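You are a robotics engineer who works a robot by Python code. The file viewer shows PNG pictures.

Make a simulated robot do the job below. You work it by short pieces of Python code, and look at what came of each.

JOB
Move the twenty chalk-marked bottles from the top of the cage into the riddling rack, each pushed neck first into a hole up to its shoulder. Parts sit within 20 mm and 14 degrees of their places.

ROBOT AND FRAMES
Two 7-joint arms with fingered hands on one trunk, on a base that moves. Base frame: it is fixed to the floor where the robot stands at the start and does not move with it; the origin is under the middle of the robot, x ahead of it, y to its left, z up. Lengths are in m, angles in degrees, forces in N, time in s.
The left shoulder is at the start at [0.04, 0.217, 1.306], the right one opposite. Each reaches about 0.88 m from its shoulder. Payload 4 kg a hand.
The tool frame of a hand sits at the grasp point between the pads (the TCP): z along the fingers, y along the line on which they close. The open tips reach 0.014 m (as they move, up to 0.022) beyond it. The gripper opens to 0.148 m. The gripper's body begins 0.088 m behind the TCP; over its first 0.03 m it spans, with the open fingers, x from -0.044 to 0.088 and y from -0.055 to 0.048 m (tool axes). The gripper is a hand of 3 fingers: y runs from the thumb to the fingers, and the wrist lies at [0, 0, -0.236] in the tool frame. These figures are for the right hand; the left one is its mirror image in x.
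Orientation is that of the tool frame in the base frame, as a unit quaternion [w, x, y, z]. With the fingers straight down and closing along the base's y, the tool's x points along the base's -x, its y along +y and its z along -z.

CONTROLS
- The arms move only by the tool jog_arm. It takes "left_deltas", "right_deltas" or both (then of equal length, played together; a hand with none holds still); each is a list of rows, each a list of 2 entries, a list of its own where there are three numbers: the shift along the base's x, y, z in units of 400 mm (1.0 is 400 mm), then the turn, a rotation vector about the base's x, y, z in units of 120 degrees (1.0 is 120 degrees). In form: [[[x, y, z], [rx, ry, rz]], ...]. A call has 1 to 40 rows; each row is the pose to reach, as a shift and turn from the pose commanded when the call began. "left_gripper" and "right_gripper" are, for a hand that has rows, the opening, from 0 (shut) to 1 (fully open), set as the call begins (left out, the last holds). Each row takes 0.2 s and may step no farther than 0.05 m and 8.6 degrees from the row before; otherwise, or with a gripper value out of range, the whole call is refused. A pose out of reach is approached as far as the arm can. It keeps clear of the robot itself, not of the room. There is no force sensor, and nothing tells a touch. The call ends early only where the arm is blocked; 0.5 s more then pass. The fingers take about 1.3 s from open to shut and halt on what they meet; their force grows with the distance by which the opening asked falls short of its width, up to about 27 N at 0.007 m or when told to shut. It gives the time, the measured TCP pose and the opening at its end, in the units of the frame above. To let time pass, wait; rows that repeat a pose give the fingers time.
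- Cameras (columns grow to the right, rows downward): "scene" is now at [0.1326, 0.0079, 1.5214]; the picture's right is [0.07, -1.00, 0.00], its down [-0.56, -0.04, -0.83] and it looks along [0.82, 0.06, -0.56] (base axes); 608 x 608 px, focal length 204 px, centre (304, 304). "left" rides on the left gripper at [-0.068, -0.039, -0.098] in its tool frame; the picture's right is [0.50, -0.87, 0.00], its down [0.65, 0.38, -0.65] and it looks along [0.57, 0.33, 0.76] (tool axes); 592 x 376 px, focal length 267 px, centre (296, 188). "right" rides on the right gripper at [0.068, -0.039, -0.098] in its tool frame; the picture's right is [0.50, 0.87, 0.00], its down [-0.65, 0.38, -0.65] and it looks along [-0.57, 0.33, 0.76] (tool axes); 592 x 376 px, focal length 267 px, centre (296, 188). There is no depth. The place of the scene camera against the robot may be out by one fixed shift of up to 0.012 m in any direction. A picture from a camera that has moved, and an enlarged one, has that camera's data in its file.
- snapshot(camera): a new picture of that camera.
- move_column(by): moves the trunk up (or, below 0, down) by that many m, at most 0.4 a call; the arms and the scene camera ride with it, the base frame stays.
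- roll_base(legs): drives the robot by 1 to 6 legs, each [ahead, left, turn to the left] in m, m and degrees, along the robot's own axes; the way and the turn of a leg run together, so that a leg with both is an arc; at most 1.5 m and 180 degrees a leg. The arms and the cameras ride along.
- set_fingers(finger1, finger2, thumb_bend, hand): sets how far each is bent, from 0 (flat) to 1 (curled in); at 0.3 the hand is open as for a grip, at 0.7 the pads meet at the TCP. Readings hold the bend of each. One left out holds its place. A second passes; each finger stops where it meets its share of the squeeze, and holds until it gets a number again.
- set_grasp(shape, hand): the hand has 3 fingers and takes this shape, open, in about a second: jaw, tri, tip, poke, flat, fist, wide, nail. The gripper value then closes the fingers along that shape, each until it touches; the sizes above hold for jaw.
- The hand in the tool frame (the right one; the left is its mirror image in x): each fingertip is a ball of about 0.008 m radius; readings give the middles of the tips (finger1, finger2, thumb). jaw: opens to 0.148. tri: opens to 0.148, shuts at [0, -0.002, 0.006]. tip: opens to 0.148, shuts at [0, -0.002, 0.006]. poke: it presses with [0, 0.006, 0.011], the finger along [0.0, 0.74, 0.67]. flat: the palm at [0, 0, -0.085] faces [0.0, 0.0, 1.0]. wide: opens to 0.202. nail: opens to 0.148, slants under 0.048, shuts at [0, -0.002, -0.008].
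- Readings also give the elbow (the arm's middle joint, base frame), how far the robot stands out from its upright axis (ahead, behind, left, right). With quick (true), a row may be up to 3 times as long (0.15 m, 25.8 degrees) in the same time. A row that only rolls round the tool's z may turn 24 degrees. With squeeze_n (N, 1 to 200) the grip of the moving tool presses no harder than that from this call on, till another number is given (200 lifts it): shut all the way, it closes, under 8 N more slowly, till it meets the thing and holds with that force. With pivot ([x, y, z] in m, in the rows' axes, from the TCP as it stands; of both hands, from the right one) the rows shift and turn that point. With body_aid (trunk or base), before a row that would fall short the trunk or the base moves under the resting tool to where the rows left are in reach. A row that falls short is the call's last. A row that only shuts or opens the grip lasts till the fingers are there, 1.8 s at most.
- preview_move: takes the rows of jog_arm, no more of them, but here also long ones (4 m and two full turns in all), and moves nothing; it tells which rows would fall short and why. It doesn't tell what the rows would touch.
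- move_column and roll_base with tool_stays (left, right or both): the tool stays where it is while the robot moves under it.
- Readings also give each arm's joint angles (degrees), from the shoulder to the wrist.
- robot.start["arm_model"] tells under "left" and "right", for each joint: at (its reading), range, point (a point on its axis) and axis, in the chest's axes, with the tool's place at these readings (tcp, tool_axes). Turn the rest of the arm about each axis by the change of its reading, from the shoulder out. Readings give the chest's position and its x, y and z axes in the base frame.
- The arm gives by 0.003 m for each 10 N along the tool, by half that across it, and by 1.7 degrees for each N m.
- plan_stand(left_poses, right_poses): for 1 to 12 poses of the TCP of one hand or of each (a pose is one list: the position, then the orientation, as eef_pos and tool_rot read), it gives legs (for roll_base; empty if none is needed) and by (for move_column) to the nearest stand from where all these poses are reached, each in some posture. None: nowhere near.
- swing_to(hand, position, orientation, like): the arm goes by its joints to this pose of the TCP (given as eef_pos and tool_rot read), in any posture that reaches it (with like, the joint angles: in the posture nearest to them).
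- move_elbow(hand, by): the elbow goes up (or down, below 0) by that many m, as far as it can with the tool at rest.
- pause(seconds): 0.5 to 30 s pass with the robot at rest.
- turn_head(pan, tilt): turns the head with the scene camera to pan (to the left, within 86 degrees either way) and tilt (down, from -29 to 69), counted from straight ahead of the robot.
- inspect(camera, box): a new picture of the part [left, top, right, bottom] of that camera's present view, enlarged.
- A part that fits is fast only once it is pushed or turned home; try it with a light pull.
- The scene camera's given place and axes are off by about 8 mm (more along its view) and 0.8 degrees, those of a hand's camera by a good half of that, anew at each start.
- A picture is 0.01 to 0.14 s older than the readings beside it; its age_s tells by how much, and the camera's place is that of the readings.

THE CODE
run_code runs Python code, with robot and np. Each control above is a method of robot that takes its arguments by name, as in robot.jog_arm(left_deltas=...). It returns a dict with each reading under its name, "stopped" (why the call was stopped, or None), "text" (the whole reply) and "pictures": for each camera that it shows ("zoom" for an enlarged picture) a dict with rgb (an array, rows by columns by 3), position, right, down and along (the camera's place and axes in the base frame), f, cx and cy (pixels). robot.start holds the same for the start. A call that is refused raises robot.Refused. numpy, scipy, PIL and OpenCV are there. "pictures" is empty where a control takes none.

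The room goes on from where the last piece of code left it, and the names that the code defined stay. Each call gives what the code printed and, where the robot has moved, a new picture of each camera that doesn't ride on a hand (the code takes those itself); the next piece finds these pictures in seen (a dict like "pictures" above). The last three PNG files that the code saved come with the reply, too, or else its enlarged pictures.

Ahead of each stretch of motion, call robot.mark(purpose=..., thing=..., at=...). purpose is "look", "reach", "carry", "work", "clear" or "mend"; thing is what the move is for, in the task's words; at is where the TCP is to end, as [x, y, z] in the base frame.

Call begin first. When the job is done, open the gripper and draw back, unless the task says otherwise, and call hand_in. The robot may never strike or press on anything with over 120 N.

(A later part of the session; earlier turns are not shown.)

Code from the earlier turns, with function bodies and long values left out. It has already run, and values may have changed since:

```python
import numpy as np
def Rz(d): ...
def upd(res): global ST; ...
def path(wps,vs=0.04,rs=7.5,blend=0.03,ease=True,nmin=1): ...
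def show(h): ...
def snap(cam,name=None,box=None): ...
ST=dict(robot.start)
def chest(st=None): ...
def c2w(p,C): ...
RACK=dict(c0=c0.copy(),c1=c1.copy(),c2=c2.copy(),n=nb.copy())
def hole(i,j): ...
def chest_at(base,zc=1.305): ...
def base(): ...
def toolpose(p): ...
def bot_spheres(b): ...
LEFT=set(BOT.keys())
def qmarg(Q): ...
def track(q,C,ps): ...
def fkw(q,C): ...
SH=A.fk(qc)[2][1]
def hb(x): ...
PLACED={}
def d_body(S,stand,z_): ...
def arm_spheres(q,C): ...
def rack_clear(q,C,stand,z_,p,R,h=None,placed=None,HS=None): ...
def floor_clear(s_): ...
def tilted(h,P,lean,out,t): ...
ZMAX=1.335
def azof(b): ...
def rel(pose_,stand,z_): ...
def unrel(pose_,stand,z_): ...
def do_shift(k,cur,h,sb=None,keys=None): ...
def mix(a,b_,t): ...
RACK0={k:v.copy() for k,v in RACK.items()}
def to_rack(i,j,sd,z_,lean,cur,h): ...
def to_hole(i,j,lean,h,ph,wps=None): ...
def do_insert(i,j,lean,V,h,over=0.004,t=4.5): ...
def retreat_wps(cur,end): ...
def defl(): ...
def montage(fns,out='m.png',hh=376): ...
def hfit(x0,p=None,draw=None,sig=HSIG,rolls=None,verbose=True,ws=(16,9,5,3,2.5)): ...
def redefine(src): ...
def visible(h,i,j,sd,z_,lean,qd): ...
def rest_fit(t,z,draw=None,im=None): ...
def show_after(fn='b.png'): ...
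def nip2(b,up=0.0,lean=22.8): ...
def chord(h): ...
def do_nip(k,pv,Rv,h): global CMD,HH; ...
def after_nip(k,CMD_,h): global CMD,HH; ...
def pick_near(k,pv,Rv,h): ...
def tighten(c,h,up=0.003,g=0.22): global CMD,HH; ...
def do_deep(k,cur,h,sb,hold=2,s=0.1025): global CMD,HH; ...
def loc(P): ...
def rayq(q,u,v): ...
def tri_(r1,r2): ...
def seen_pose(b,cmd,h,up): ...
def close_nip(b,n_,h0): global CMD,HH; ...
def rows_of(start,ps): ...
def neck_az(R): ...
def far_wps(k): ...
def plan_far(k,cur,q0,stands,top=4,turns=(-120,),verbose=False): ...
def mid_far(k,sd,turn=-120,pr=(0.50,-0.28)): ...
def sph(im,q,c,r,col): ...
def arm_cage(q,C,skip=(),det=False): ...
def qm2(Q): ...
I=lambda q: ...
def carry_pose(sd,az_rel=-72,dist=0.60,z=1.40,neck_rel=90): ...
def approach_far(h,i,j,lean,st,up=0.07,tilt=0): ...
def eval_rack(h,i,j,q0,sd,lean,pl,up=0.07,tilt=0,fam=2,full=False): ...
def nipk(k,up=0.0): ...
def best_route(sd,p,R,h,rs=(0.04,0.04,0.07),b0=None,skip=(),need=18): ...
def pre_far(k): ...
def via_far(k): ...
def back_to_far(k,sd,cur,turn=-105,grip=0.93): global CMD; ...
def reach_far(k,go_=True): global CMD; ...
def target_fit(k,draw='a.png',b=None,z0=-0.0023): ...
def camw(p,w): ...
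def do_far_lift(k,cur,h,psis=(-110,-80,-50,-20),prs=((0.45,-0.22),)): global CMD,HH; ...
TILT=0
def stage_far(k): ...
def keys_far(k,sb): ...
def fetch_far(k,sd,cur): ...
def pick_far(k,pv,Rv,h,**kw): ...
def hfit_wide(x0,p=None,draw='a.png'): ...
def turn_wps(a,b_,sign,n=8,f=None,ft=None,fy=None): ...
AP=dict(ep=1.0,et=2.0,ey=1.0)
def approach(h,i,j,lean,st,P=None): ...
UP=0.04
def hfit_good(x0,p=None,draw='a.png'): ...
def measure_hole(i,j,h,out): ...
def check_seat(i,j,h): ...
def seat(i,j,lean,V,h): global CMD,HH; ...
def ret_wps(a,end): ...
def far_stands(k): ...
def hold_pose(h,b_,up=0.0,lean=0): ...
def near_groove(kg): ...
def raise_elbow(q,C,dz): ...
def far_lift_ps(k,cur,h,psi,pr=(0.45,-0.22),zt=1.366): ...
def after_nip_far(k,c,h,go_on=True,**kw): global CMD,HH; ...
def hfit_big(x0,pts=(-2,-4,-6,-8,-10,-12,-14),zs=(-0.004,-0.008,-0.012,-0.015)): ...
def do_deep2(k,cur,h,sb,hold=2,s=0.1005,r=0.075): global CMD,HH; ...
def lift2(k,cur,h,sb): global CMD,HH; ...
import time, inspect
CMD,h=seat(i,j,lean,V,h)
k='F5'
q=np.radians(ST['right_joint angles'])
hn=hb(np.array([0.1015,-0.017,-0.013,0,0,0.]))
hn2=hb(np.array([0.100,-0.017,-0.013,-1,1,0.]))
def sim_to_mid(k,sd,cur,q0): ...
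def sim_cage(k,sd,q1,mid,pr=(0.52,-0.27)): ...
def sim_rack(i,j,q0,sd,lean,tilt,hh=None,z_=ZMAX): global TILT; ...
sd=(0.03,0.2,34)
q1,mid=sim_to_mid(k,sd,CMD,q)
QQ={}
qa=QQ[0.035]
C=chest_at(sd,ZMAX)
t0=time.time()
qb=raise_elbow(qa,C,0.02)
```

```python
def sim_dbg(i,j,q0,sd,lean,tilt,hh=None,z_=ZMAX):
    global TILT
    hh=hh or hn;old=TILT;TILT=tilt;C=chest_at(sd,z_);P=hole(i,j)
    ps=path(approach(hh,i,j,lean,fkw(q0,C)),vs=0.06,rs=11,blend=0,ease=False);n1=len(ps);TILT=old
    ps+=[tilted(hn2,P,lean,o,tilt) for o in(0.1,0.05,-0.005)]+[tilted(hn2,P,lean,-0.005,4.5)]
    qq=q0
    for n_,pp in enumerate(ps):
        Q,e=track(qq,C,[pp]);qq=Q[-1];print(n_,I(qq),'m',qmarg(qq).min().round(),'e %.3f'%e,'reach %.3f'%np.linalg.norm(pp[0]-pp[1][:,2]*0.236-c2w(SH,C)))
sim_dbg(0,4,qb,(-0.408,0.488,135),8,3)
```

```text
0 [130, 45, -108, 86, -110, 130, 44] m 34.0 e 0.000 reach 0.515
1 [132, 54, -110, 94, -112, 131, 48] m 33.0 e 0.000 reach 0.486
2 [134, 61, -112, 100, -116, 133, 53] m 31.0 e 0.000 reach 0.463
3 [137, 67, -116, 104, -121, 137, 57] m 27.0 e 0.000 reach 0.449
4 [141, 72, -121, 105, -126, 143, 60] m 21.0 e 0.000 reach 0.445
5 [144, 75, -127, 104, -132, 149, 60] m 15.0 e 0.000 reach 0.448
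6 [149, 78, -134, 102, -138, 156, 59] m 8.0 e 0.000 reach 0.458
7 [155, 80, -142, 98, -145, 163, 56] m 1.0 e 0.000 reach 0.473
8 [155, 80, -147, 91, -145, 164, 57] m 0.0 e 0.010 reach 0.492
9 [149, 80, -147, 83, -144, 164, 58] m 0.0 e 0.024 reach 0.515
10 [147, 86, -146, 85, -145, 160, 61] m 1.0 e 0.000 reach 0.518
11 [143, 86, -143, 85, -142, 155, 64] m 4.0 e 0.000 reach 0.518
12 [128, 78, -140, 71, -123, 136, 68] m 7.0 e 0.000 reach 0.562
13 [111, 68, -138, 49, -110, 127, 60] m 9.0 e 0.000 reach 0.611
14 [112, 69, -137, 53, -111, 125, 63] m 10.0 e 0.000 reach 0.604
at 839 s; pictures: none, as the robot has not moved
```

```python
AP0=dict(AP);UP0=UP
t0=time.time();rng=np.random.default_rng(1);out=[]
qs={dz2:(raise_elbow(qa,C,dz2) if dz2 else qa) for dz2 in(0,0.015,0.03)}
while time.time()-t0<70:
    dz2=rng.choice([0,0.015,0.03]);hd=round(rng.uniform(120,140));lean=round(rng.uniform(-8,16));AP.update(ep=round(rng.uniform(0.4,1.1),2),et=round(rng.uniform(0.6,2.5),2),ey=round(rng.uniform(0.7,2.0),2));UP=round(rng.uniform(0.0,0.05),3)
    e,m,cl,qf,_=sim_rack(0,4,qs[dz2],(-0.408,0.49,hd),lean,3.5)
    if m is not None and e<0.002 and cl['bboard']>15 and cl['barm']>35 and cl['board']>25: out.append((m.min(),m.argmin()+1,float(dz2),hd,lean,dict(AP),UP,qf,cl['bboard']))
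AP.update(AP0);UP=UP0
out.sort(key=lambda t:-t[0]);print(len(out))
for t in out[:14]: print(t)
```

```text
347
(np.int64(16), np.int64(4), 0.015, 124, 12, {'ep': 0.77, 'et': 1.82, 'ey': 1.82}, 0.002, [97, 51, -120, 41, -120, 132, 56], 21)
(np.int64(15), np.int64(4), 0.015, 126, 3, {'ep': 0.49, 'et': 1.37, 'ey': 0.96}, 0.013, [98, 57, -119, 41, -114, 131, 56], 21)
(np.int64(15), np.int64(4), 0.03, 126, 3, {'ep': 0.8, 'et': 1.29, 'ey': 0.99}, 0.006, [102, 55, -130, 41, -104, 126, 58], 21)
(np.int64(15), np.int64(6), 0.015, 129, -4, {'ep': 0.47, 'et': 1.28, 'ey': 0.98}, 0.003, [101, 63, -121, 42, -107, 128, 57], 21)
(np.int64(15), np.int64(3), 0.03, 129, -2, {'ep': 0.41, 'et': 1.74, 'ey': 0.99}, 0.0, [104, 62, -131, 43, -101, 125, 58], 21)
(np.int64(15), np.int64(4), 0.015, 124, 11, {'ep': 0.71, 'et': 1.95, 'ey': 1.12}, 0.011, [97, 51, -120, 41, -120, 132, 56], 21)
(np.int64(15), np.int64(3), 0.03, 128, 1, {'ep': 1.0, 'et': 1.95, 'ey': 1.89}, 0.002, [104, 59, -131, 43, -103, 125, 59], 21)
(np.int64(15), np.int64(3), 0.03, 128, -3, {'ep': 0.47, 'et': 0.72, 'ey': 1.37}, 0.0, [104, 60, -131, 41, -99, 125, 57], 21)
(np.int64(14), np.int64(4), 0.015, 128, -6, {'ep': 1.05, 'et': 1.78, 'ey': 0.85}, 0.006, [99, 62, -119, 40, -107, 129, 55], 21)
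(np.int64(14), np.int64(3), 0.03, 126, 2, {'ep': 0.73, 'et': 2.12, 'ey': 1.54}, 0.028, [101, 56, -129, 40, -104, 127, 57], 21)
(np.int64(14), np.int64(4), 0.015, 127, -3, {'ep': 1.07, 'et': 2.13, 'ey': 1.3}, 0.013, [99, 60, -119, 40, -109, 130, 55], 21)
(np.int64(14), np.int64(4), 0.03, 124, 8, {'ep': 0.59, 'et': 0.97, 'ey': 1.18}, 0.001, [100, 50, -130, 39, -107, 127, 57], 21)
(np.int64(14), np.int64(6), 0.015, 127, 3, {'ep': 0.82, 'et': 2.33, 'ey': 1.09}, 0.017, [99, 59, -119, 42, -114, 131, 57], 21)
(np.int64(14), np.int64(6), 0.015, 123, 15, {'ep': 0.8, 'et': 0.83, 'ey': 0.73}, 0.03, [97, 48, -123, 40, -121, 132, 56], 21)
at 839 s; pictures: none, as the robot has not moved
```

```python
src=inspect.getsource(do_shift)
src=src.replace("    res=send(ps,st);assert not res['stopped'],res['stopped']\n","""    global CMD
    res=send(ps[:-3],st);CMD=ps[-4];assert not res['stopped'],res['stopped']
    ht,p=hfit(h['x'],draw='a.png',sig=np.array([0.003,0.003,0.003,1.5,2,10]))
    assert sum(ht['inl'])>45 and max(ST['right_bend'][:2])<0.68 and ST['right_bend'][2]<0.48 and ht['x'][2]<0.012,'slipped on the way'
    res=send(ps[-3:],ps[-4]);CMD=ps[-1];assert not res['stopped'],res['stopped']
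""");redefine(src)
src=inspect.getsource(rest_fit).replace("def rest_fit(t,z,draw=None,im=None):","def rest_fit(t,z,draw=None,im=None):\n    nm=t in HIDDEN").replace("x0[3]=rs[sc>0.9*sc.max()].mean();","x0[3]=HIDDEN[t] if nm else rs[sc>0.9*sc.max()].mean();");HIDDEN={(1,0):85};redefine(src)
NOMARK=False
sd=(0.03,0.2,34);back_to_far(k,sd,CMD)
res=upd(robot.move_elbow(hand='right',by=0.03));show('right')
reach_far(k);pv,Rv,h=target_fit(k)
montage(['a.png','b.png'])
```

```text
rows 23 e 0.0001 margin 22.0 {'board': 42, 'hbody': 266, 'placed': 12} [[-0.4, 0.29, 52.8], [0.03, 0.2, 34.0]] {'floor': 15, 'front': 54, 'side': 36, 'low': 50, 'top': 33}
t 846.5 p [-0.8009  0.9036  1.3424] err mm [-0.4  4.   2.6] deg [-0.1 -0.1 -0. ] J [ 119   36  -92   78 -125  141   37] elbow z 1.4744 w 0.1375 bend [0.33, 0.33, 0.32] tips [[67, 38, 6], [-66, 39, 5], [0, -78, 6]]
drive [[-0.227, 0.067, -106.505], [0.254, -0.361, -18.795]] -> [ 0.0236  0.1904 32.3   ] err [-0.0064 -0.0096 -1.7   ] dt 8.0
right t 854.5 p [0.596  0.2648 1.3434] q [-0.001, -0.61, 0.792, -0.001] w 0.1375 bend [0.33, 0.33, 0.32] J [118.7, 36.1, -91.6, 77.7, -124.9, 141.2, 37.2] elbow [0.5074, 0.0138, 1.4793] base [0.0236, 0.1904, 32.3] chest z 1.3287
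  rest (1, 0) depth 86.5 yaw 0.4 sag 7.1 roll 85 [10, 10, 17]
right t 855.7 p [0.597  0.2647 1.3427] q [-0.002, -0.61, 0.792, -0.001] w 0.1375 bend [0.33, 0.33, 0.32] J [125.7, 35.2, -104.8, 77.6, -109.4, 128.6, 42.8] elbow [0.4922, 0.0112, 1.5074] base [0.0235, 0.1904, 32.3] chest z 1.3281
rows 15 e 0.0002 margin [33. 58. 17.  8. 52. 35. 57.] reach 0.637 (26, 'front') {'front': 209, 'side': 251, 'low': 50, 'top': 20} | every row is in reach | expect [124, 39, -122, 30, -100, 129, -115]
t 860.0 p [0.7585 0.1118 1.3526] err mm [ 0.6 -0.7  0.1] deg [-0.1  0.2  0.2] J [ 125   40 -122   32 -100  128 -113] elbow z 1.483 w 0.1375 bend [0.33, 0.33, 0.32] tips [[67, 38, 6], [-66, 39, 5], [0, -78, 6]]
  elbow [0.5031, -0.0211, 1.483]
in hand s 0.1075 y -0.0046 z 0.0805 yaw -0.13 pitch 0.12 roll -8.7 cap [-0.2075 -0.0051  0.0809] inl [10, 7, 7, 16, 26, 10]
  hand seen - given mm [ 0.1  3.6 -2.2] used [ 0.1  3.6 -2.2] deg [-0.    0.04 -0.11]
at 860 s; pictures: scene, m.png
```

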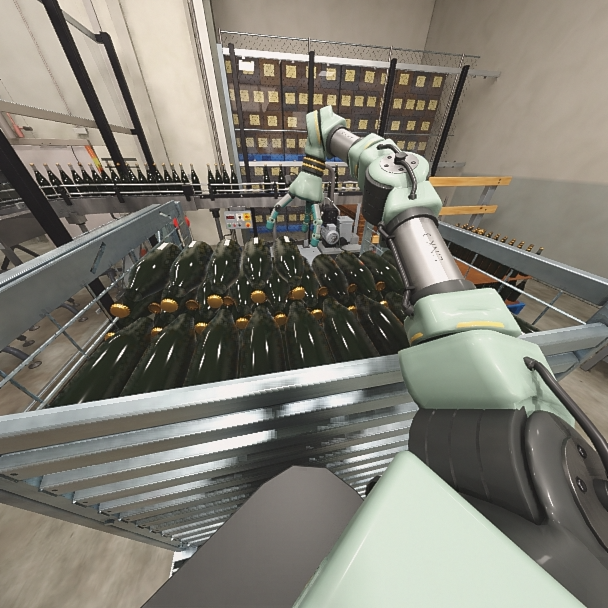

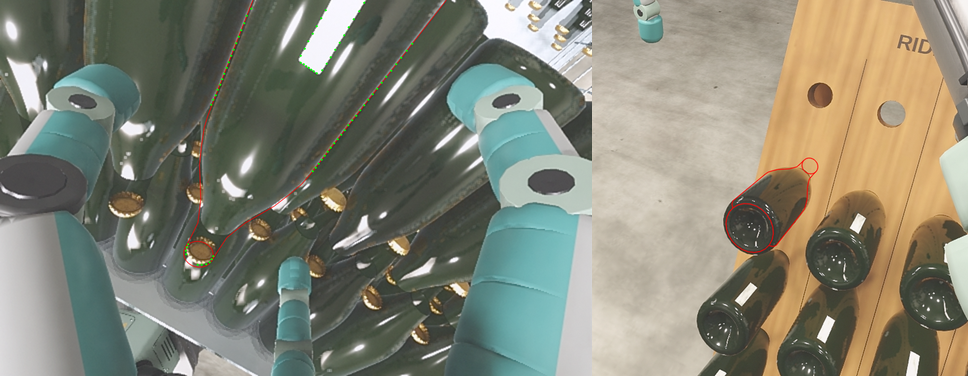

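```python
c,h=do_nip(k,pv,Rv,h);print(ST['right_elbow'],defl(),chord(h),ST['right_fingertips'])
```

```text
t 861.7 p [0.7607 0.1189 1.2662] err mm [-1.  -1.8  6.8] deg [ 0.  -0.3 -0.3] J [ 116   53 -110   52  -93  108  -95] elbow z 1.4266 w 0.1263 bend [0.36, 0.36, 0.36] tips [[62, 35, 6], [-62, 35, 6], [0, -72, 6]]
in hand s 0.1039 y -0.0201 z 0.0026 yaw 0.06 pitch -0.01 roll -15.6 cap [-0.2111 -0.0199  0.0025] inl [10, 8, 7, 16, 25, 10]
  close1 862.9 [0.52, 0.53, 0.39] [7.3, 7.4]
  close2 863.8 [0.56, 0.56, 0.42] [11.8, 11.1] [0.0041 0.0044 0.004 ]
in hand s 0.1035 y -0.0198 z 0.0000 yaw 0.11 pitch 0.29 roll -12.3 cap [-0.2115 -0.0194  0.0011] inl [11, 8, 7, 14, 24, 12]
  chord mm -4.1
[0.5088, -0.0861, 1.4296] [11.8, 11.1] -0.0041092012053577445 [[0.0232, 0.027, 0.0041], [-0.0247, 0.0271, 0.0044], [0.0001, -0.069, 0.004]]
at 864 s; pictures: scene, a.png
```

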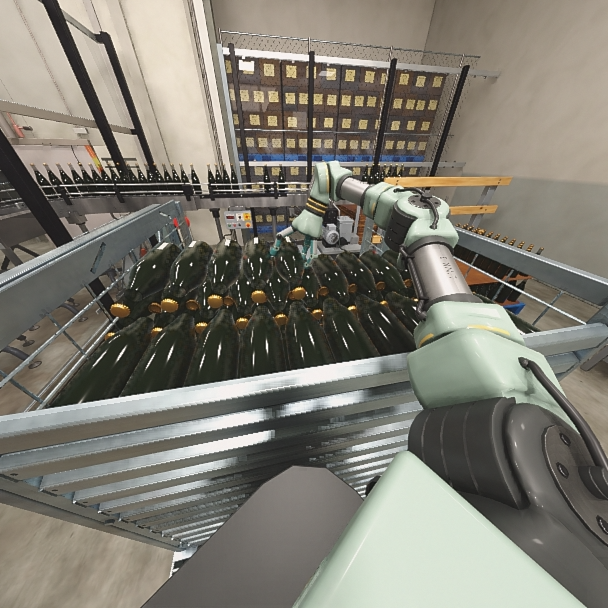

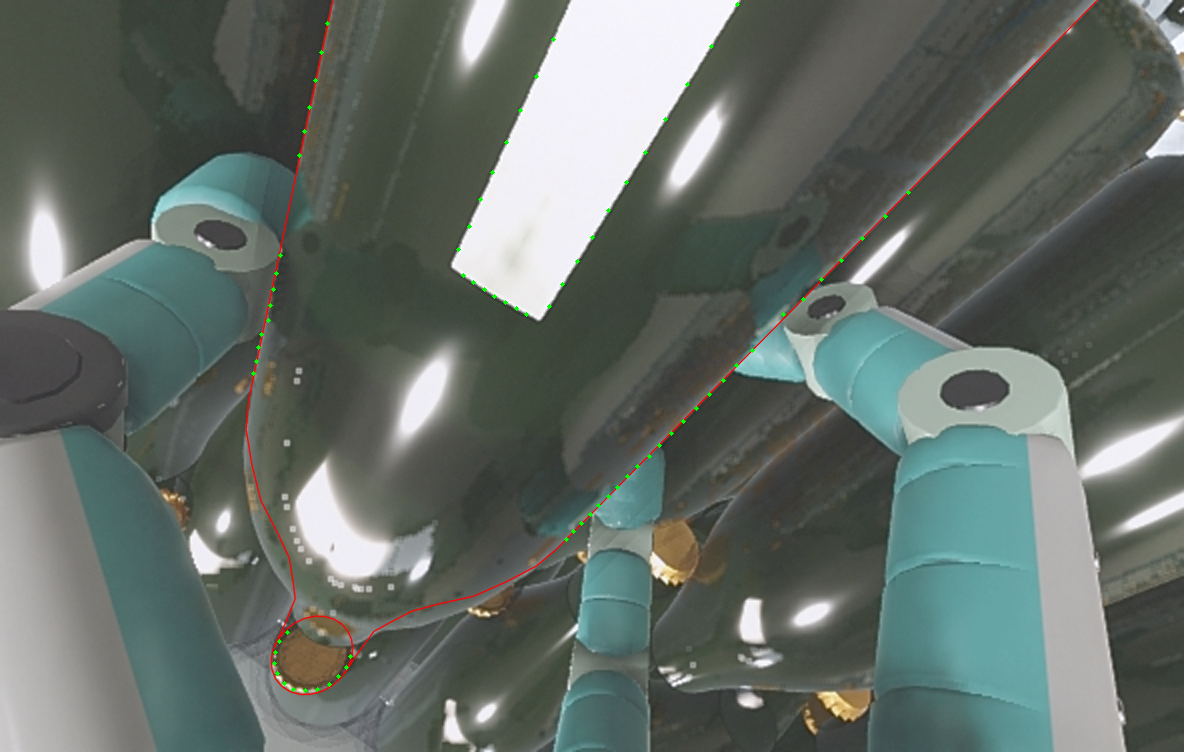

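```python
CMD,h=after_nip_far(k,c,h,go_on=False)
```

```text
rows 11 {'front': 343, 'side': 400, 'low': 32, 'top': 17, 'b_top': 22, 'b_side': 426, 'b_rail': 188} margin 23.0
t 866.7 p [0.7428 0.0337 1.2992] err mm [-0.3 -4.5 -0.2] deg [ 0.1  0.4 -0.2] J [ 129   53 -124   52 -106  124 -106] elbow z 1.4639 w 0.0786 bend [0.57, 0.56, 0.42] tips [[22, 29, 4], [-24, 29, 3], [0, -68, 5]]
in hand s 0.1037 y -0.0185 z 0.0015 yaw 0.05 pitch -0.36 roll -12.5 cap [-0.2113 -0.0183  0.0002] inl [10, 8, 7, 17, 23, 12]
t 867.8 p [0.7427 0.024  1.2722] err mm [-1.1 -1.7  4.1] deg [ 0.2 -0.1 -0.1] J [ 127   58 -122   58 -106  118 -102] elbow z 1.449 w 0.0783 bend [0.57, 0.56, 0.42] tips [[22, 28, 3], [-24, 28, 4], [0, -68, 5]]
in hand s 0.1037 y -0.0187 z 0.0013 yaw 0.08 pitch 0.36 roll -12.8 cap [-0.2113 -0.0184  0.0027] inl [11, 8, 7, 17, 23, 12]
  staged off mm [ 0.2 -0.9 -2.5] ax [-0.     0.    -0.003]
t 871.0 p [0.7456 0.0217 1.2584] err mm [-1.2 -4.2 -0.3] deg [ 0.2  0.  -0.2] J [ 126   54 -125   58 -110  119 -100] elbow z 1.4559 w 0.1343 bend [0.34, 0.34, 0.33] tips [[66, 38, 5], [-65, 39, 6], [1, -74, 6]]
in hand s 0.0995 y -0.0223 z -0.0134 yaw 0.19 pitch 0.24 roll -3.8 cap [-0.2155 -0.0216 -0.0125] inl [13, 11, 7, 18, 24, 6]
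  close1 872.6 [0.56, 0.56, 0.41] [10.8, 10.5]
  close2 873.3 [0.57, 0.57, 0.42] [10.6, 11.6]
t 875.7 p [0.7062 0.0198 1.3313] err mm [ 0.4 -5.   0.6] deg [ 0.2  0.  -0.2] J [ 137   55 -126   65 -118  132 -103] elbow z 1.4864 w 0.0786 bend [0.57, 0.57, 0.42] tips [[22, 28, 4], [-23, 27, 4], [0, -67, 4]]
in hand s 0.0997 y -0.0175 z -0.0158 yaw -0.10 pitch 0.89 roll -3.8 cap [-0.2153 -0.0179 -0.0124] inl [12, 12, 6, 20, 17, 9]
at 876 s; pictures: scene, a.png
```

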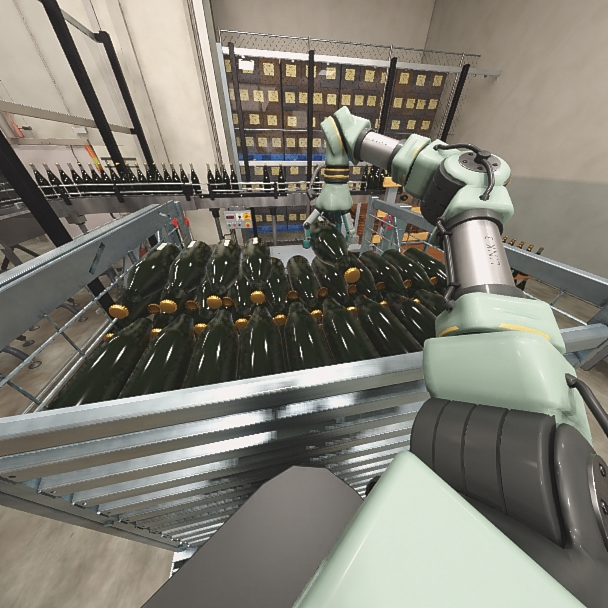

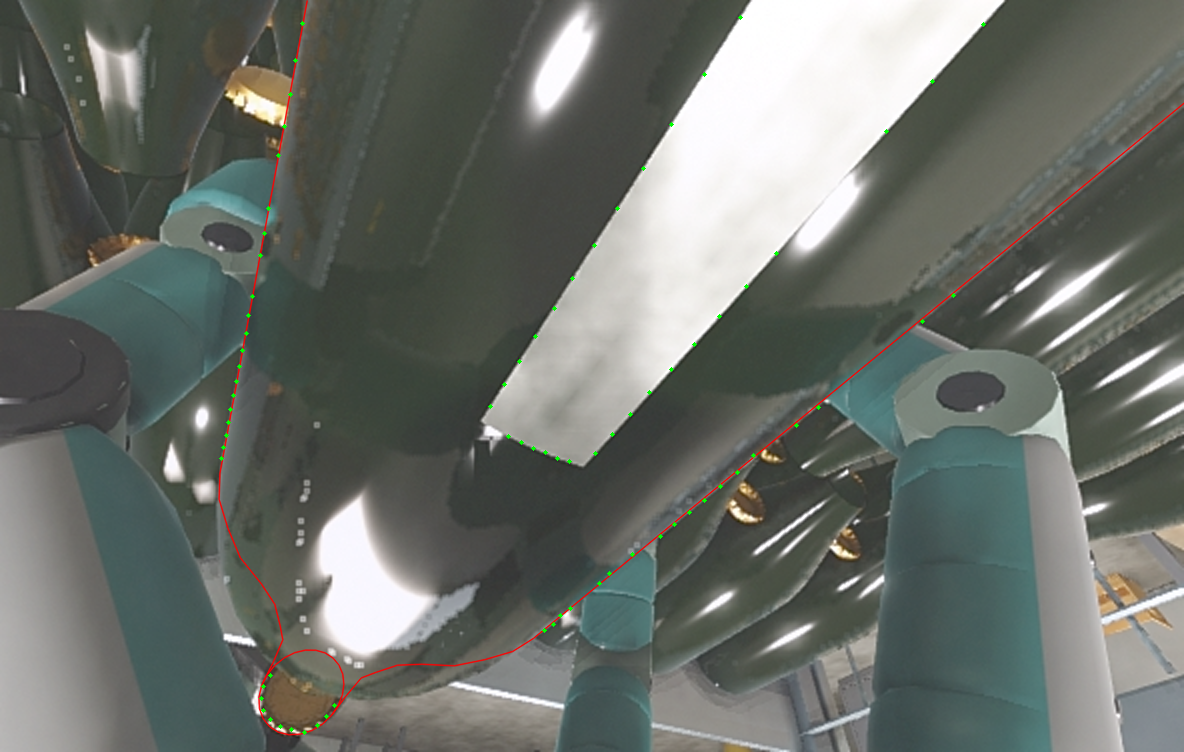

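```python
CMD,h=do_far_lift(k,CMD,h)
def search_rack(i,j,h,hds,leans,tilts,dzs=(0,0.015,0.03),T=50,xy=(-0.408,0.488),seed=1,top=10,sd_fixed=None):
    global UP
    q0=np.radians(ST['right_joint angles']);C=chest();z_=ST['chest position'][2];rng=np.random.default_rng(seed);out=[];t0=time.time()
    qs={d:(raise_elbow(q0,C,d) if d else q0) for d in dzs}
    while time.time()-t0<T:
        dz2=float(rng.choice(dzs));hd=round(rng.uniform(*hds));lean=round(rng.uniform(*leans));tilt=float(rng.choice(tilts))
        AP.update(ep=round(rng.uniform(0.4,1.1),2),et=round(rng.uniform(0.8,2.5),2),ey=round(rng.uniform(0.7,2.0),2));UP=round(rng.uniform(0.0,0.05),3)
        e,m,cl,qf,_=sim_rack(i,j,qs[dz2],sd_fixed or (*xy,hd),lean,tilt,h,z_)
        if m is not None and e<0.002 and cl['bboard']>15 and cl['barm']>35 and cl['board']>25 and cl['placed']>8 and cl['bbody']>30: out.append((int(m.min()),int(m.argmin()+1),dz2,hd,lean,tilt,dict(AP),UP,qf,cl['barm'],cl['placed']))
    AP.update(AP0);UP=UP0;out.sort(key=lambda t:-t[0]+abs(t[4])*0.08+(1.5 if t[2] else 0));print(len(out))
    for t in out[:top]: print(t)
    return out
RACK.update({k_:v.copy() for k_,v in RACK0.items()})
o=search_rack(0,4,h,(120,134),(-8,14),(3.5,))
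```

```text
psi -105 (0.52, -0.27) rows 17 e 0.0001 m 19 {'front': 241, 'side': 290, 'low': 50, 'top': 37, 'b_top': 33, 'b_side': 151, 'b_rail': 148} self 0.063 arm 44 True
t 880.4 p [0.6063 0.2361 1.3654] err mm [-1.  -3.9 -0.6] deg [-0.1 -0.1 -0.1] J [ 123   38  -95   76 -125  144   30] elbow z 1.4935 w 0.0775 bend [0.57, 0.57, 0.42] tips [[21, 28, 4], [-22, 27, 3], [0, -67, 4]]
in hand s 0.0991 y -0.0174 z -0.0157 yaw -0.49 pitch 1.27 roll -4.1 cap [-0.2159 -0.0192 -0.0109] inl [11, 11, 2, 19, 22, 8]
297
(17, 4, 0.03, 127, 5, 3.5, {'ep': 0.9, 'et': 0.94, 'ey': 0.77}, 0.002, [102, 57, -128, 42, -109, 128, 57], 66, 81)
(16, 4, 0.03, 127, 3, 3.5, {'ep': 0.78, 'et': 1.16, 'ey': 1.71}, 0.014, [102, 57, -127, 41, -108, 128, 57], 60, 81)
(16, 4, 0.03, 129, -4, 3.5, {'ep': 0.65, 'et': 1.72, 'ey': 1.26}, 0.006, [104, 62, -128, 41, -102, 127, 56], 60, 80)
(16, 4, 0.03, 126, 7, 3.5, {'ep': 0.44, 'et': 1.66, 'ey': 1.92}, 0.01, [100, 55, -125, 41, -113, 130, 57], 61, 81)
(16, 4, 0.03, 125, 10, 3.5, {'ep': 0.5, 'et': 1.59, 'ey': 1.79}, 0.023, [100, 52, -125, 41, -115, 131, 56], 59, 81)
(15, 4, 0.03, 127, 1, 3.5, {'ep': 0.86, 'et': 1.59, 'ey': 0.82}, 0.019, [102, 58, -127, 40, -107, 128, 56], 62, 81)
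(15, 6, 0.03, 128, 4, 3.5, {'ep': 0.71, 'et': 1.79, 'ey': 1.76}, 0.011, [103, 59, -127, 43, -110, 129, 58], 59, 81)
(15, 3, 0.03, 127, 10, 3.5, {'ep': 0.74, 'et': 2.21, 'ey': 0.83}, 0.021, [102, 56, -127, 44, -114, 129, 58], 59, 81)
(14, 4, 0.03, 127, 0, 3.5, {'ep': 1.06, 'et': 1.76, 'ey': 1.87}, 0.046, [101, 58, -126, 40, -106, 129, 56], 53, 81)
(14, 6, 0.03, 128, 0, 3.5, {'ep': 0.44, 'et': 1.77, 'ey': 1.21}, 0.025, [102, 60, -126, 41, -107, 129, 56], 55, 81)
at 880 s; pictures: scene, a.png
```

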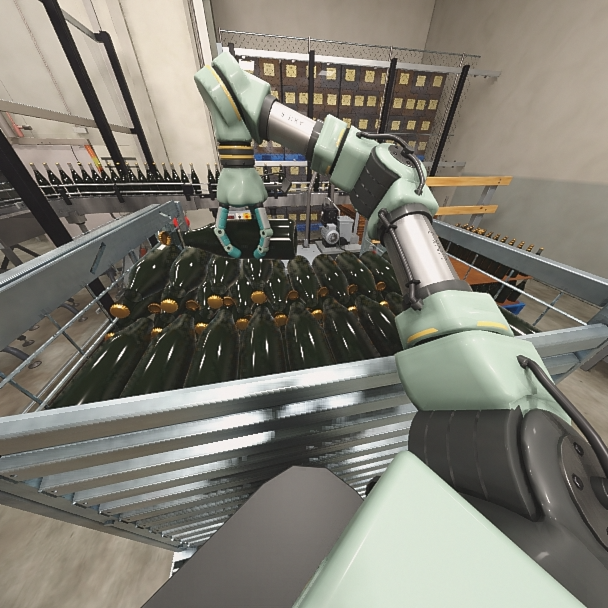

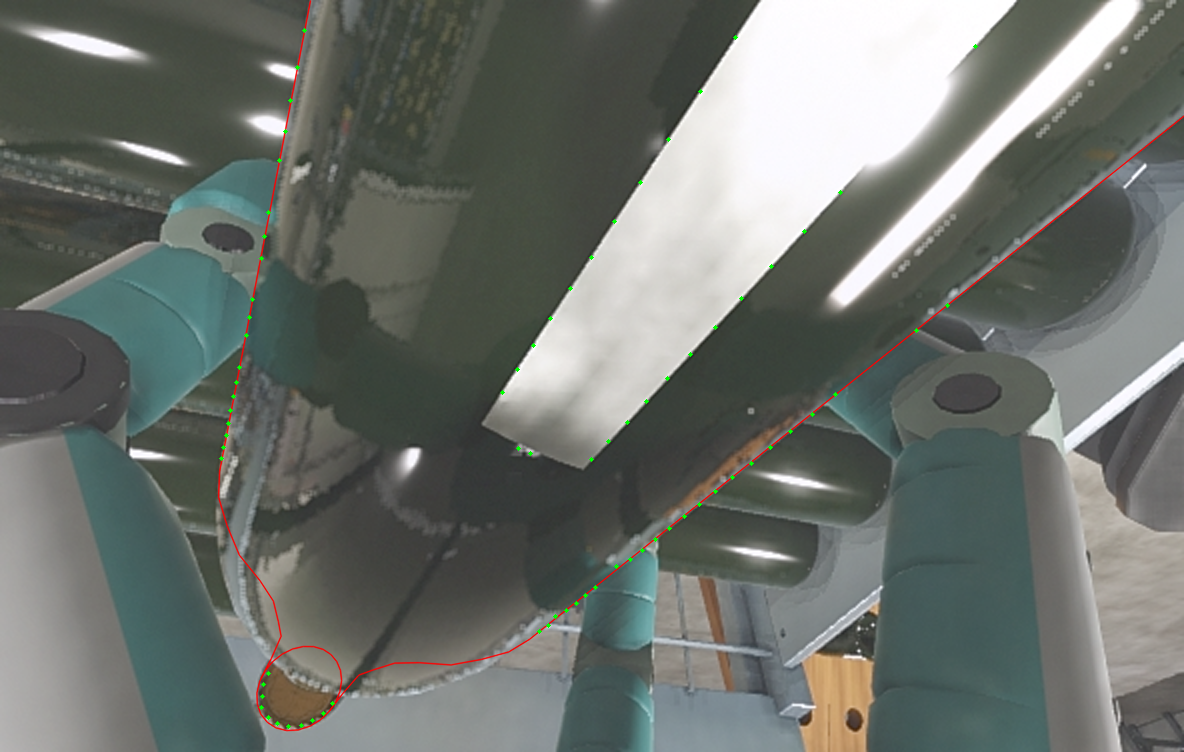

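```python
i,j,lean=0,4,5
h,ph=to_rack(i,j,(-0.408,0.488,127.5),ZMAX,lean,CMD,h)
print(ST['chest position'],ST['trunk travel left (down, up)'])
o=search_rack(0,4,h,(120,134),(-8,14),(3.5,),dzs=(0.02,0.03,0.04),sd_fixed=tuple(base()),T=35)
```

```text
route [[-0.4, 0.28, 32.3], [-0.41, 0.49, 127.5]] {'floor': 23, 'front': 75, 'side': 57, 'low': 50, 'top': 50, 'b_top': 48, 'b_side': 46, 'b_rail': 60}
drive [[-0.31, 0.302, 0.0], [0.229, 0.05, 95.2]] -> [ -0.4102   0.489  128.4   ] err [-0.0022  0.001   0.9   ] dt 6.6
in hand s 0.0988 y -0.0177 z -0.0151 yaw -0.39 pitch 1.22 roll -3.4 cap [-0.2161 -0.0192 -0.0105] inl [11, 12, 7, 18, 20, 11]
  rack refit: holes 5 rms 0.11 moved mm [ 0.7 -1.6 -2.5] rot [-0.06  0.01 -0.04]
[-0.4148, 0.4927, 1.3299] [-0.501, 0.005]
251
(18, 4, 0.03, 130, -1, 3.5, {'ep': 1.05, 'et': 2.26, 'ey': 1.1}, 0.002, [103, 61, -127, 43, -105, 127, 58], 64, 77)
(17, 6, 0.03, 124, 1, 3.5, {'ep': 1.06, 'et': 1.9, 'ey': 1.46}, 0.003, [103, 61, -128, 43, -106, 127, 58], 62, 77)
(16, 6, 0.03, 132, 1, 3.5, {'ep': 0.9, 'et': 2.08, 'ey': 0.8}, 0.007, [103, 61, -127, 43, -107, 127, 58], 63, 77)
(16, 6, 0.03, 127, -3, 3.5, {'ep': 0.47, 'et': 2.34, 'ey': 1.68}, 0.009, [103, 62, -127, 42, -104, 127, 57], 59, 77)
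(16, 4, 0.03, 123, -4, 3.5, {'ep': 1.04, 'et': 1.07, 'ey': 1.68}, 0.016, [104, 62, -129, 41, -101, 126, 57], 59, 77)
(16, 4, 0.03, 125, -4, 3.5, {'ep': 1.07, 'et': 2.17, 'ey': 1.3}, 0.013, [103, 62, -128, 41, -102, 127, 57], 61, 77)
(16, 4, 0.03, 126, -5, 3.5, {'ep': 0.47, 'et': 1.41, 'ey': 0.98}, 0.003, [103, 62, -128, 41, -101, 127, 56], 63, 77)
(15, 6, 0.03, 130, -1, 3.5, {'ep': 0.73, 'et': 2.06, 'ey': 1.78}, 0.012, [103, 61, -127, 43, -105, 127, 58], 58, 77)
(15, 6, 0.03, 120, -1, 3.5, {'ep': 0.85, 'et': 1.36, 'ey': 1.48}, 0.018, [104, 61, -128, 43, -104, 127, 58], 58, 77)
(15, 6, 0.03, 121, -3, 3.5, {'ep': 0.5, 'et': 2.47, 'ey': 0.7}, 0.018, [103, 62, -127, 42, -104, 127, 57], 59, 77)
at 887 s; pictures: scene, 1104_zoom.png, 1105_zoom.png
```

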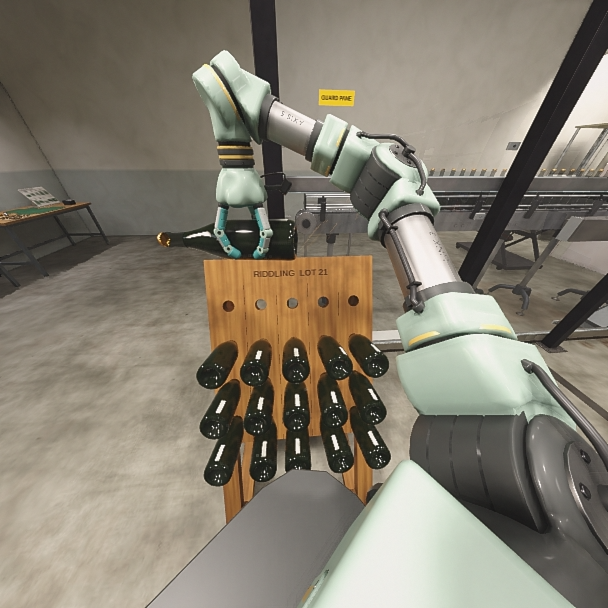

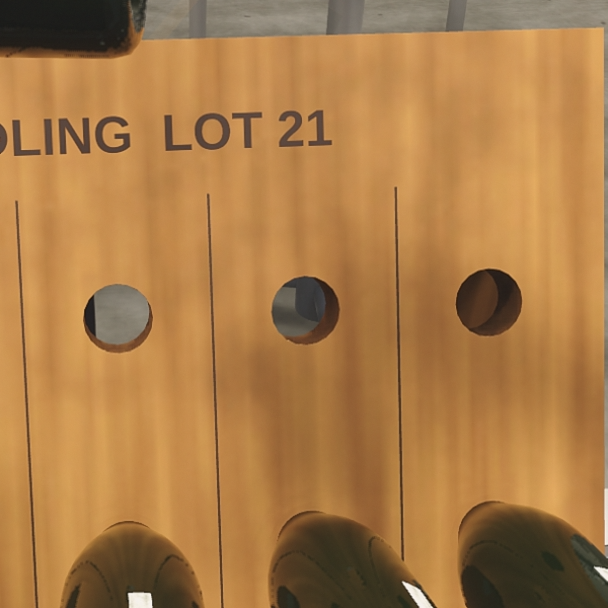

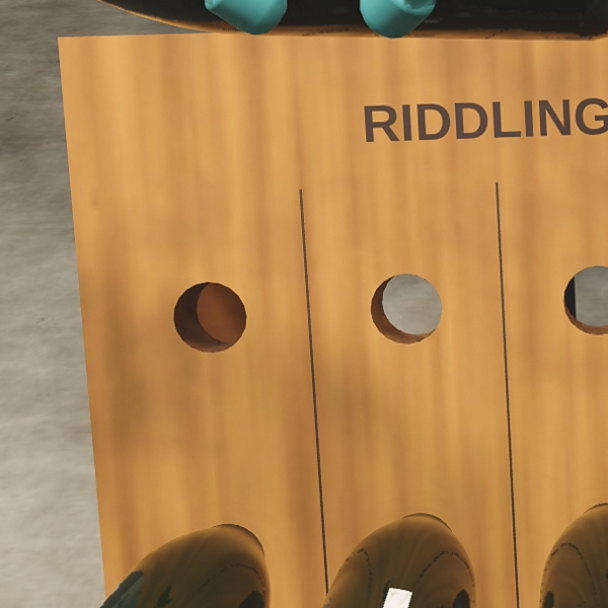

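```python
print(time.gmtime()[3:6],ST['clock'],base(),ST['right_joint angles'],ST['right_elbow'],ST['right_bend'],i,j,h['x'].round(4),len(PLACED),LEFT)
ph=snap('right');print(toolpose(ph)[0])
src=inspect.getsource(do_insert)
src=src.replace("ps=[ins(h,P,lean,o) for o in outs]","ps=[tilted(h,P,lean,o,TILT) for o in outs]")
src=src.replace("ps+=[tilted(h,P,lean,-over,t*f) for f in(0.15,0.55,0.9)]+[tilted(h,P,lean,-over,t)]","ps+=[tilted(h,P,lean,-over,TILT+(t-TILT)*f) for f in((0.15,0.55,0.9) if TILT<2 else (0.3,0.8))]+[tilted(h,P,lean,-over,t)]")
redefine(src)
redefine(inspect.getsource(to_hole).replace("[ins(h,hole(i,j),lean,o) for o in(0.06,0)]","[tilted(h,hole(i,j),lean,o,TILT) for o in(0.06,0)]"))
```

```text
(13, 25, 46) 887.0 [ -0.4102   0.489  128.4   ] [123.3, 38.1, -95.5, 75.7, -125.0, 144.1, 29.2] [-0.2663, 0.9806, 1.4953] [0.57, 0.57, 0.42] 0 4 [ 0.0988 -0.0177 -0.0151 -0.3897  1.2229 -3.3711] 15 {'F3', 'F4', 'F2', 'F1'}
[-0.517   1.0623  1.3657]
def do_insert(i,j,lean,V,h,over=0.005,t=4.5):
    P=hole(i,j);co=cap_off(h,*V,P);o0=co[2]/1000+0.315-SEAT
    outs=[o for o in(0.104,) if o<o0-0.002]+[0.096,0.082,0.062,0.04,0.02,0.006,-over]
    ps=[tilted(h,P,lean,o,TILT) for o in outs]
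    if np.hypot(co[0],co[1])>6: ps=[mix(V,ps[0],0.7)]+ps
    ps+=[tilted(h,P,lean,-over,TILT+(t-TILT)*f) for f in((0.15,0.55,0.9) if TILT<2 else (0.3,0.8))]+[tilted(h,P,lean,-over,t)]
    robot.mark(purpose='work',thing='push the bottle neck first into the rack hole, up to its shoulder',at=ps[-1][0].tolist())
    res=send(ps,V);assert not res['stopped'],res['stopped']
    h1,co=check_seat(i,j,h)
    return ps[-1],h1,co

at 887 s; pictures: none, as the robot has not moved
```

```python
res=upd(robot.move_elbow(hand='right',by=0.03));show('right')
h,ph=hfit(h['x'])
TILT=3.5;UP=0.003;AP.update(ep=1.0,et=2.0,ey=1.1);lean=0
q=np.radians(ST['right_joint angles']);print(sim_rack(0,4,q,tuple(base()),lean,TILT,h,ST['chest position'][2])[:4])
st=toolpose(ph);ps=path(approach(h,i,j,lean,st),vs=0.046,rs=8.0,blend=0.03)+[tilted(h,hole(i,j),lean,o,TILT) for o in(0.08,0.04,-0.005)]
print(len(ps),robot.preview_move(right_deltas=rows_of(st,ps))['text'][:600])
```

```text
right t 888.0 p [-0.5149  1.0632  1.3654] q [0.0, 0.998, -0.067, 0.002] w 0.0775 bend [0.57, 0.57, 0.42] J [129.3, 37.2, -107.2, 75.7, -110.9, 132.7, 34.7] elbow [-0.2606, 0.9642, 1.5192] base [-0.4101, 0.4889, 128.3] chest z 1.3307
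in hand s 0.0988 y -0.0177 z -0.0150 yaw -0.35 pitch 1.21 roll -3.3 cap [-0.2161 -0.019  -0.0105] inl [11, 12, 7, 16, 22, 11]
(np.float64(5.583164700551506e-05), array([41, 66, 22, 18, 36, 16, 96]), {'board': 60, 'hbody': 243, 'bbody': 202, 'barm': 62, 'bboard': 21, 'placed': 77}, [102, 61, -124, 43, -108, 128, 57])
16 every row is in reach
right fingertips at the last pose, as now bent (base frame): [[-0.221, 1.158, 1.101], [-0.221, 1.196, 1.082], [-0.127, 1.179, 1.091]]
at 888 s; pictures: scene
```

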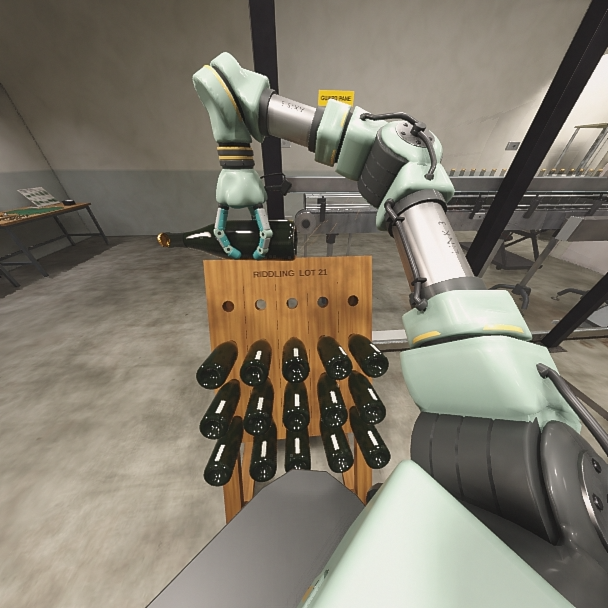

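```python
V,h,inl=to_hole(i,j,lean,h,ph)
```

```text
rows 14 e 0.0001 margin 18.0 {'board': 178, 'hbody': 243, 'bbody': 201, 'barm': 65, 'bboard': 21, 'placed': 91}
t 892.1 p [-0.1934  1.0805  1.156 ] err mm [ 0.3  3.4 -0.1] deg [-0.4 -0.1 -0. ] J [ 122   79 -122   81 -124  143   74] elbow z 1.366 w 0.0767 bend [0.58, 0.57, 0.43] tips [[19, 28, 3], [-22, 27, 3], [0, -67, 4]]
in hand s 0.0981 y -0.0175 z -0.0154 yaw -1.36 pitch 2.12 roll -3.9 cap [-0.2166 -0.0227 -0.0074] inl [14, 13, 7, 19, 19, 10]
  rack refit: holes 5 rms 0.17 moved mm [0.2 0.2 0. ] rot [ 0.  0. -0.]
scene fit shift mm [0.1 1.1 1.2] along view 0.1 rot [-0.03 -0.01  0.  ] inl [10, 10, 20]
  cap off [ 0.3  2.  22.7  1.   2.1] by readings [ 0.1  0.5 23. ]
at 892 s; pictures: scene, a.png, b.png
```

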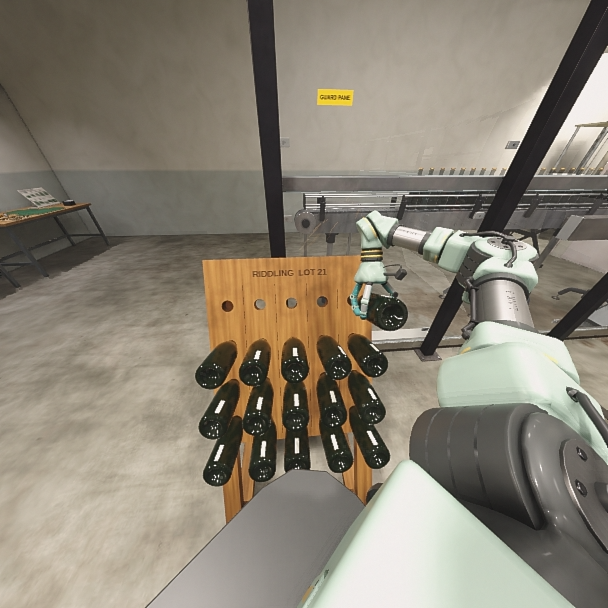

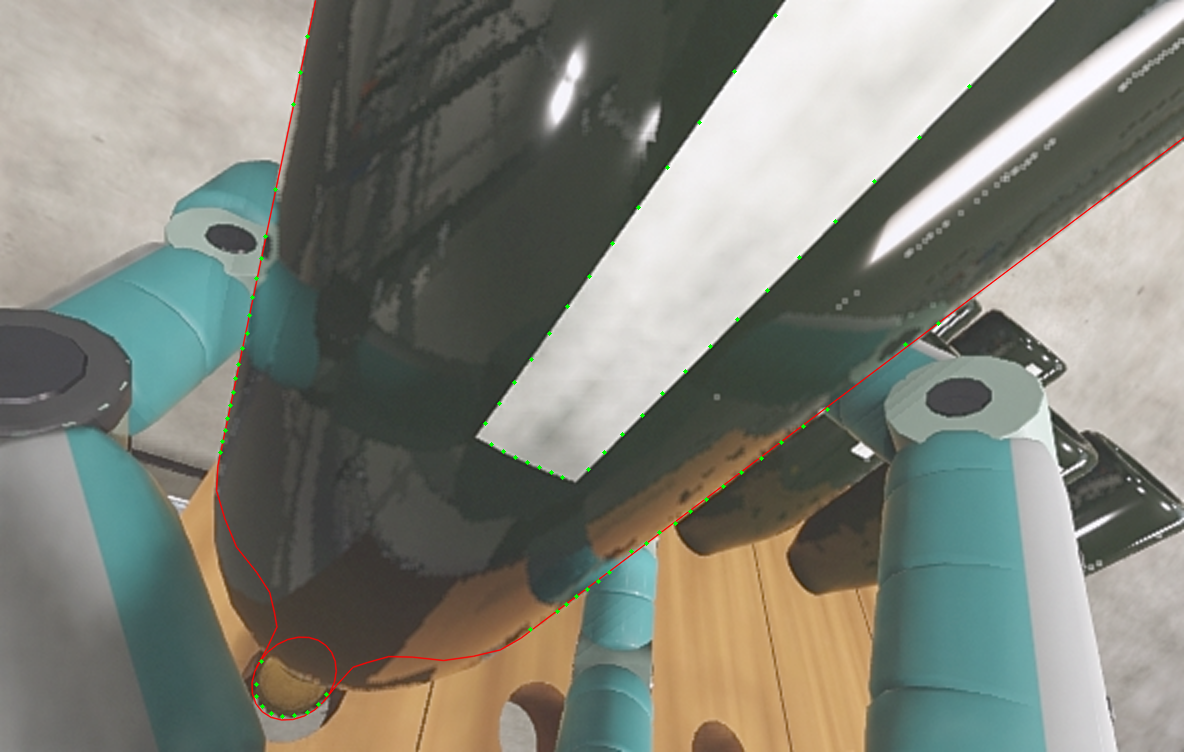

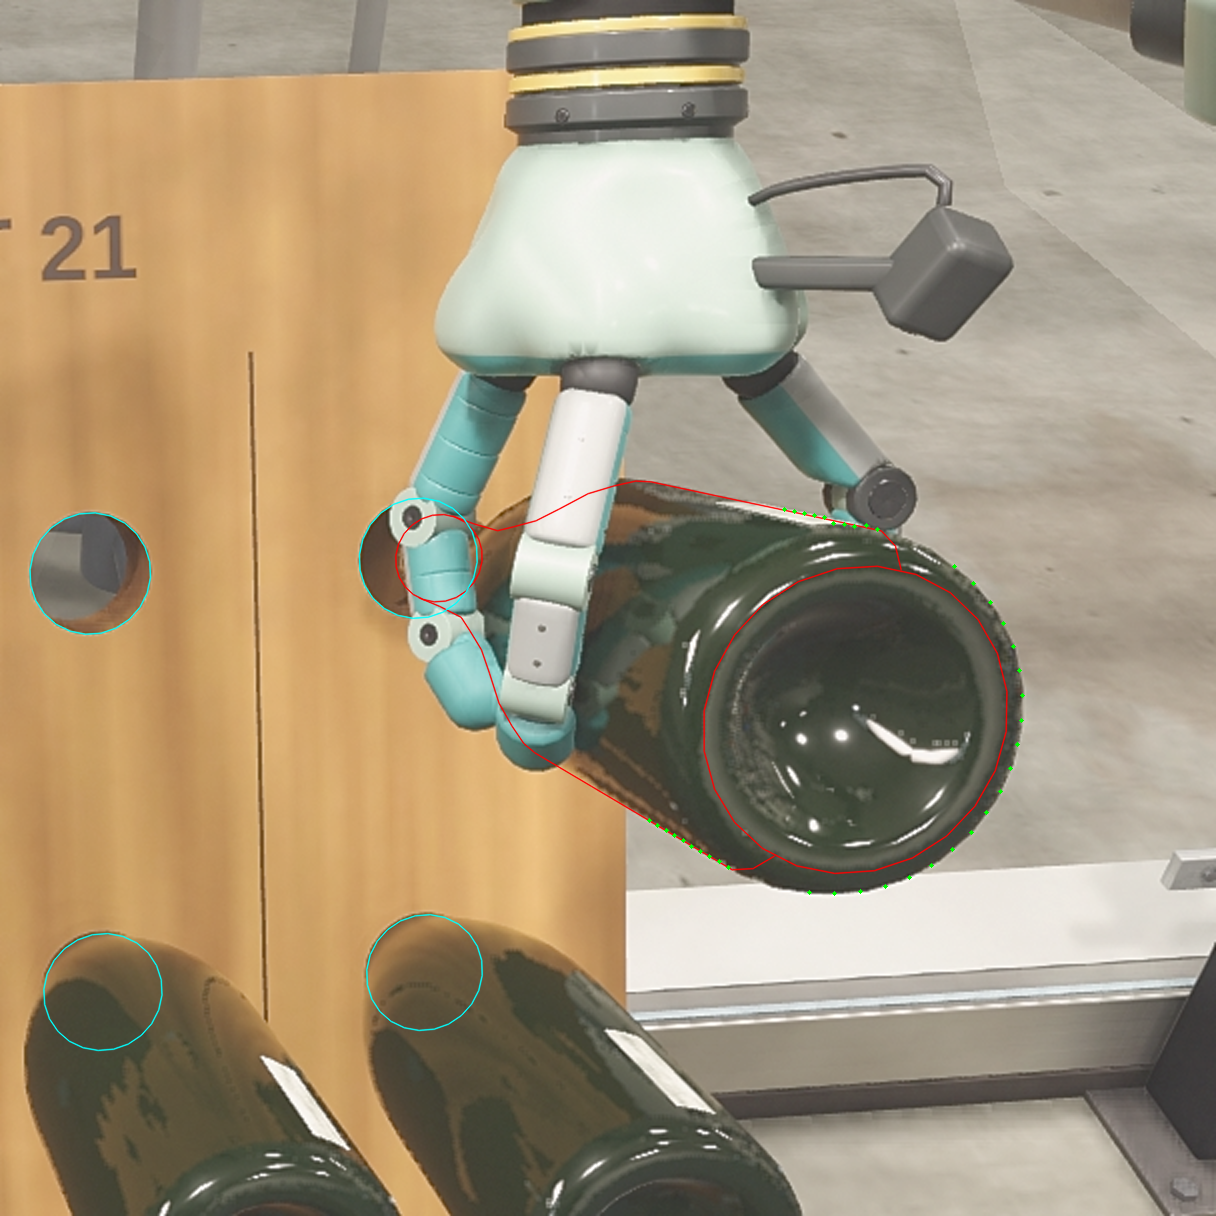

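```python
TILT=3.0
ps=[tilted(h,hole(i,j),lean,o,TILT) for o in(0.096,0.06,0.03,-0.005)]+[tilted(h,hole(i,j),lean,-0.005,4.5)]
Q,e=track(np.radians(ST['right_joint angles']),chest(),ps);pr=robot.preview_move(right_deltas=rows_of(V,ps))['text'].split('\n')[0];print(e,qmarg(Q).min(0).round(),pr)
assert e<0.001 and pr.startswith('every')
CMD,h=seat(i,j,lean,V,h)
montage(['a.png','b.png'])
k='F4';q=np.radians(ST['right_joint angles'])
for t in plan_far(k,CMD,q,far_stands(k),6,turns=(-105,)): print(t)
```

```text
6.0732625914810725e-05 [52. 69. 24. 18. 43. 26. 97.] every row is in reach
t 894.6 p [-0.194   1.1727  1.098 ] err mm [-0.9 -2.8  4.9] deg [ 0.2 -0.3 -1.3] J [ 101   62 -120   44 -111  128   60] elbow z 1.3552 w 0.0756 bend [0.58, 0.59, 0.43] tips [[20, 27, 2], [-20, 27, 4], [0, -67, 4]]
in hand s 0.1000 y -0.0174 z -0.0150 yaw 0.19 pitch 2.88 roll -4.3 cap [-0.2148 -0.0167 -0.0042] inl [14, 11, 7, 13, 18, 0]
scene fit shift mm [0.7 1.4 2. ] along view 0.1 rot [-0.05 -0.    0.02] inl [10, 10, 20]
  seated: cap off [ -1.6   6.4 -86.1  -0.2   4. ]
(18.3, 19, 3, (0.03, 0.24, 34), -105, 25, 0.624, [115, 53, -109, 57, -92, 103, -86])
(15.7, 16, 4, (0.015, 0.18, 40), -105, 25, 0.629, [115, 54, -110, 56, -93, 102, -83])
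(15.1, 17, 4, (0.045, 0.24, 28), -105, 27, 0.627, [112, 45, -106, 56, -91, 103, -85])
(14.2, 19, 3, (0.03, 0.18, 40), -105, 17, 0.615, [116, 56, -109, 62, -93, 101, -78])
(13.9, 14, 3, (0.015, 0.24, 40), -105, 25, 0.622, [119, 60, -114, 58, -94, 105, -88])
(13.7, 18, 3, (0.015, 0.12, 46), -105, 17, 0.625, [116, 57, -110, 58, -94, 101, -76])
at 897 s; pictures: scene, m.png
```

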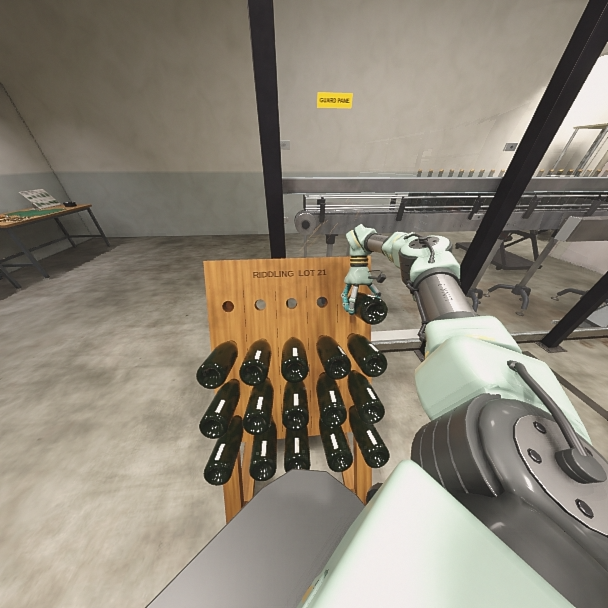

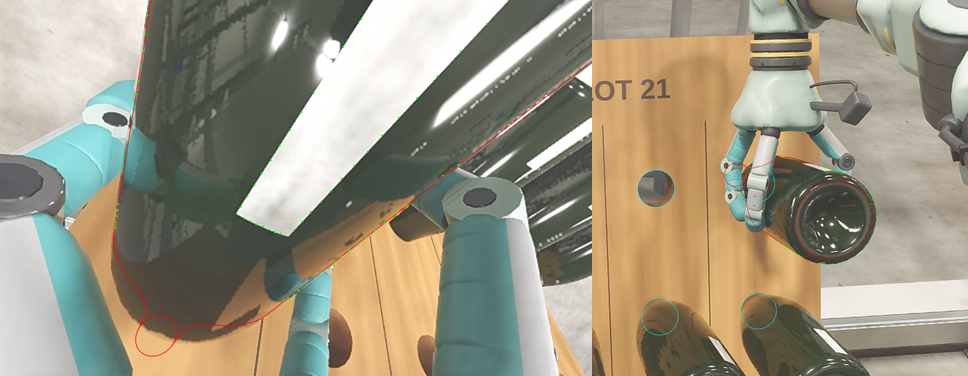

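```python
TILT=0;UP=UP0;AP.update(AP0)
sd=(0.035,0.238,35);sd0=tuple(base());z0=ST['chest position'][2];end=unrel(rel(mid_far(k,sd,-105),sd,ZMAX),sd0,z0)
w=retreat_wps(CMD,end)[:3];w=w+ret_wps(w[-1],end);ps=path(w,vs=0.046,rs=8.2,blend=0.03);ps=[mix(CMD,w[0],t) for t in(0.05,0.2,0.6,1.0)]+[mix(w[0],ps[0],0.4)]+ps
Q,e=track(q,chest(),ps);print(e,qmarg(Q).min(1).round(),qmarg(Q).argmin(1)+1);print(robot.preview_move(right_deltas=rows_of(CMD,ps))['text'].split('\n')[0])
```

```text
9.022907505309044e-05 [19. 19. 19. 19. 17. 13. 11. 15. 16. 19. 21. 23. 25. 28. 31. 34. 36. 37. 37. 38.] [4 4 4 4 4 4 4 3 3 3 3 3 3 3 3 3 6 6 6 6]
every row is in reach
at 899 s; pictures: scene
```

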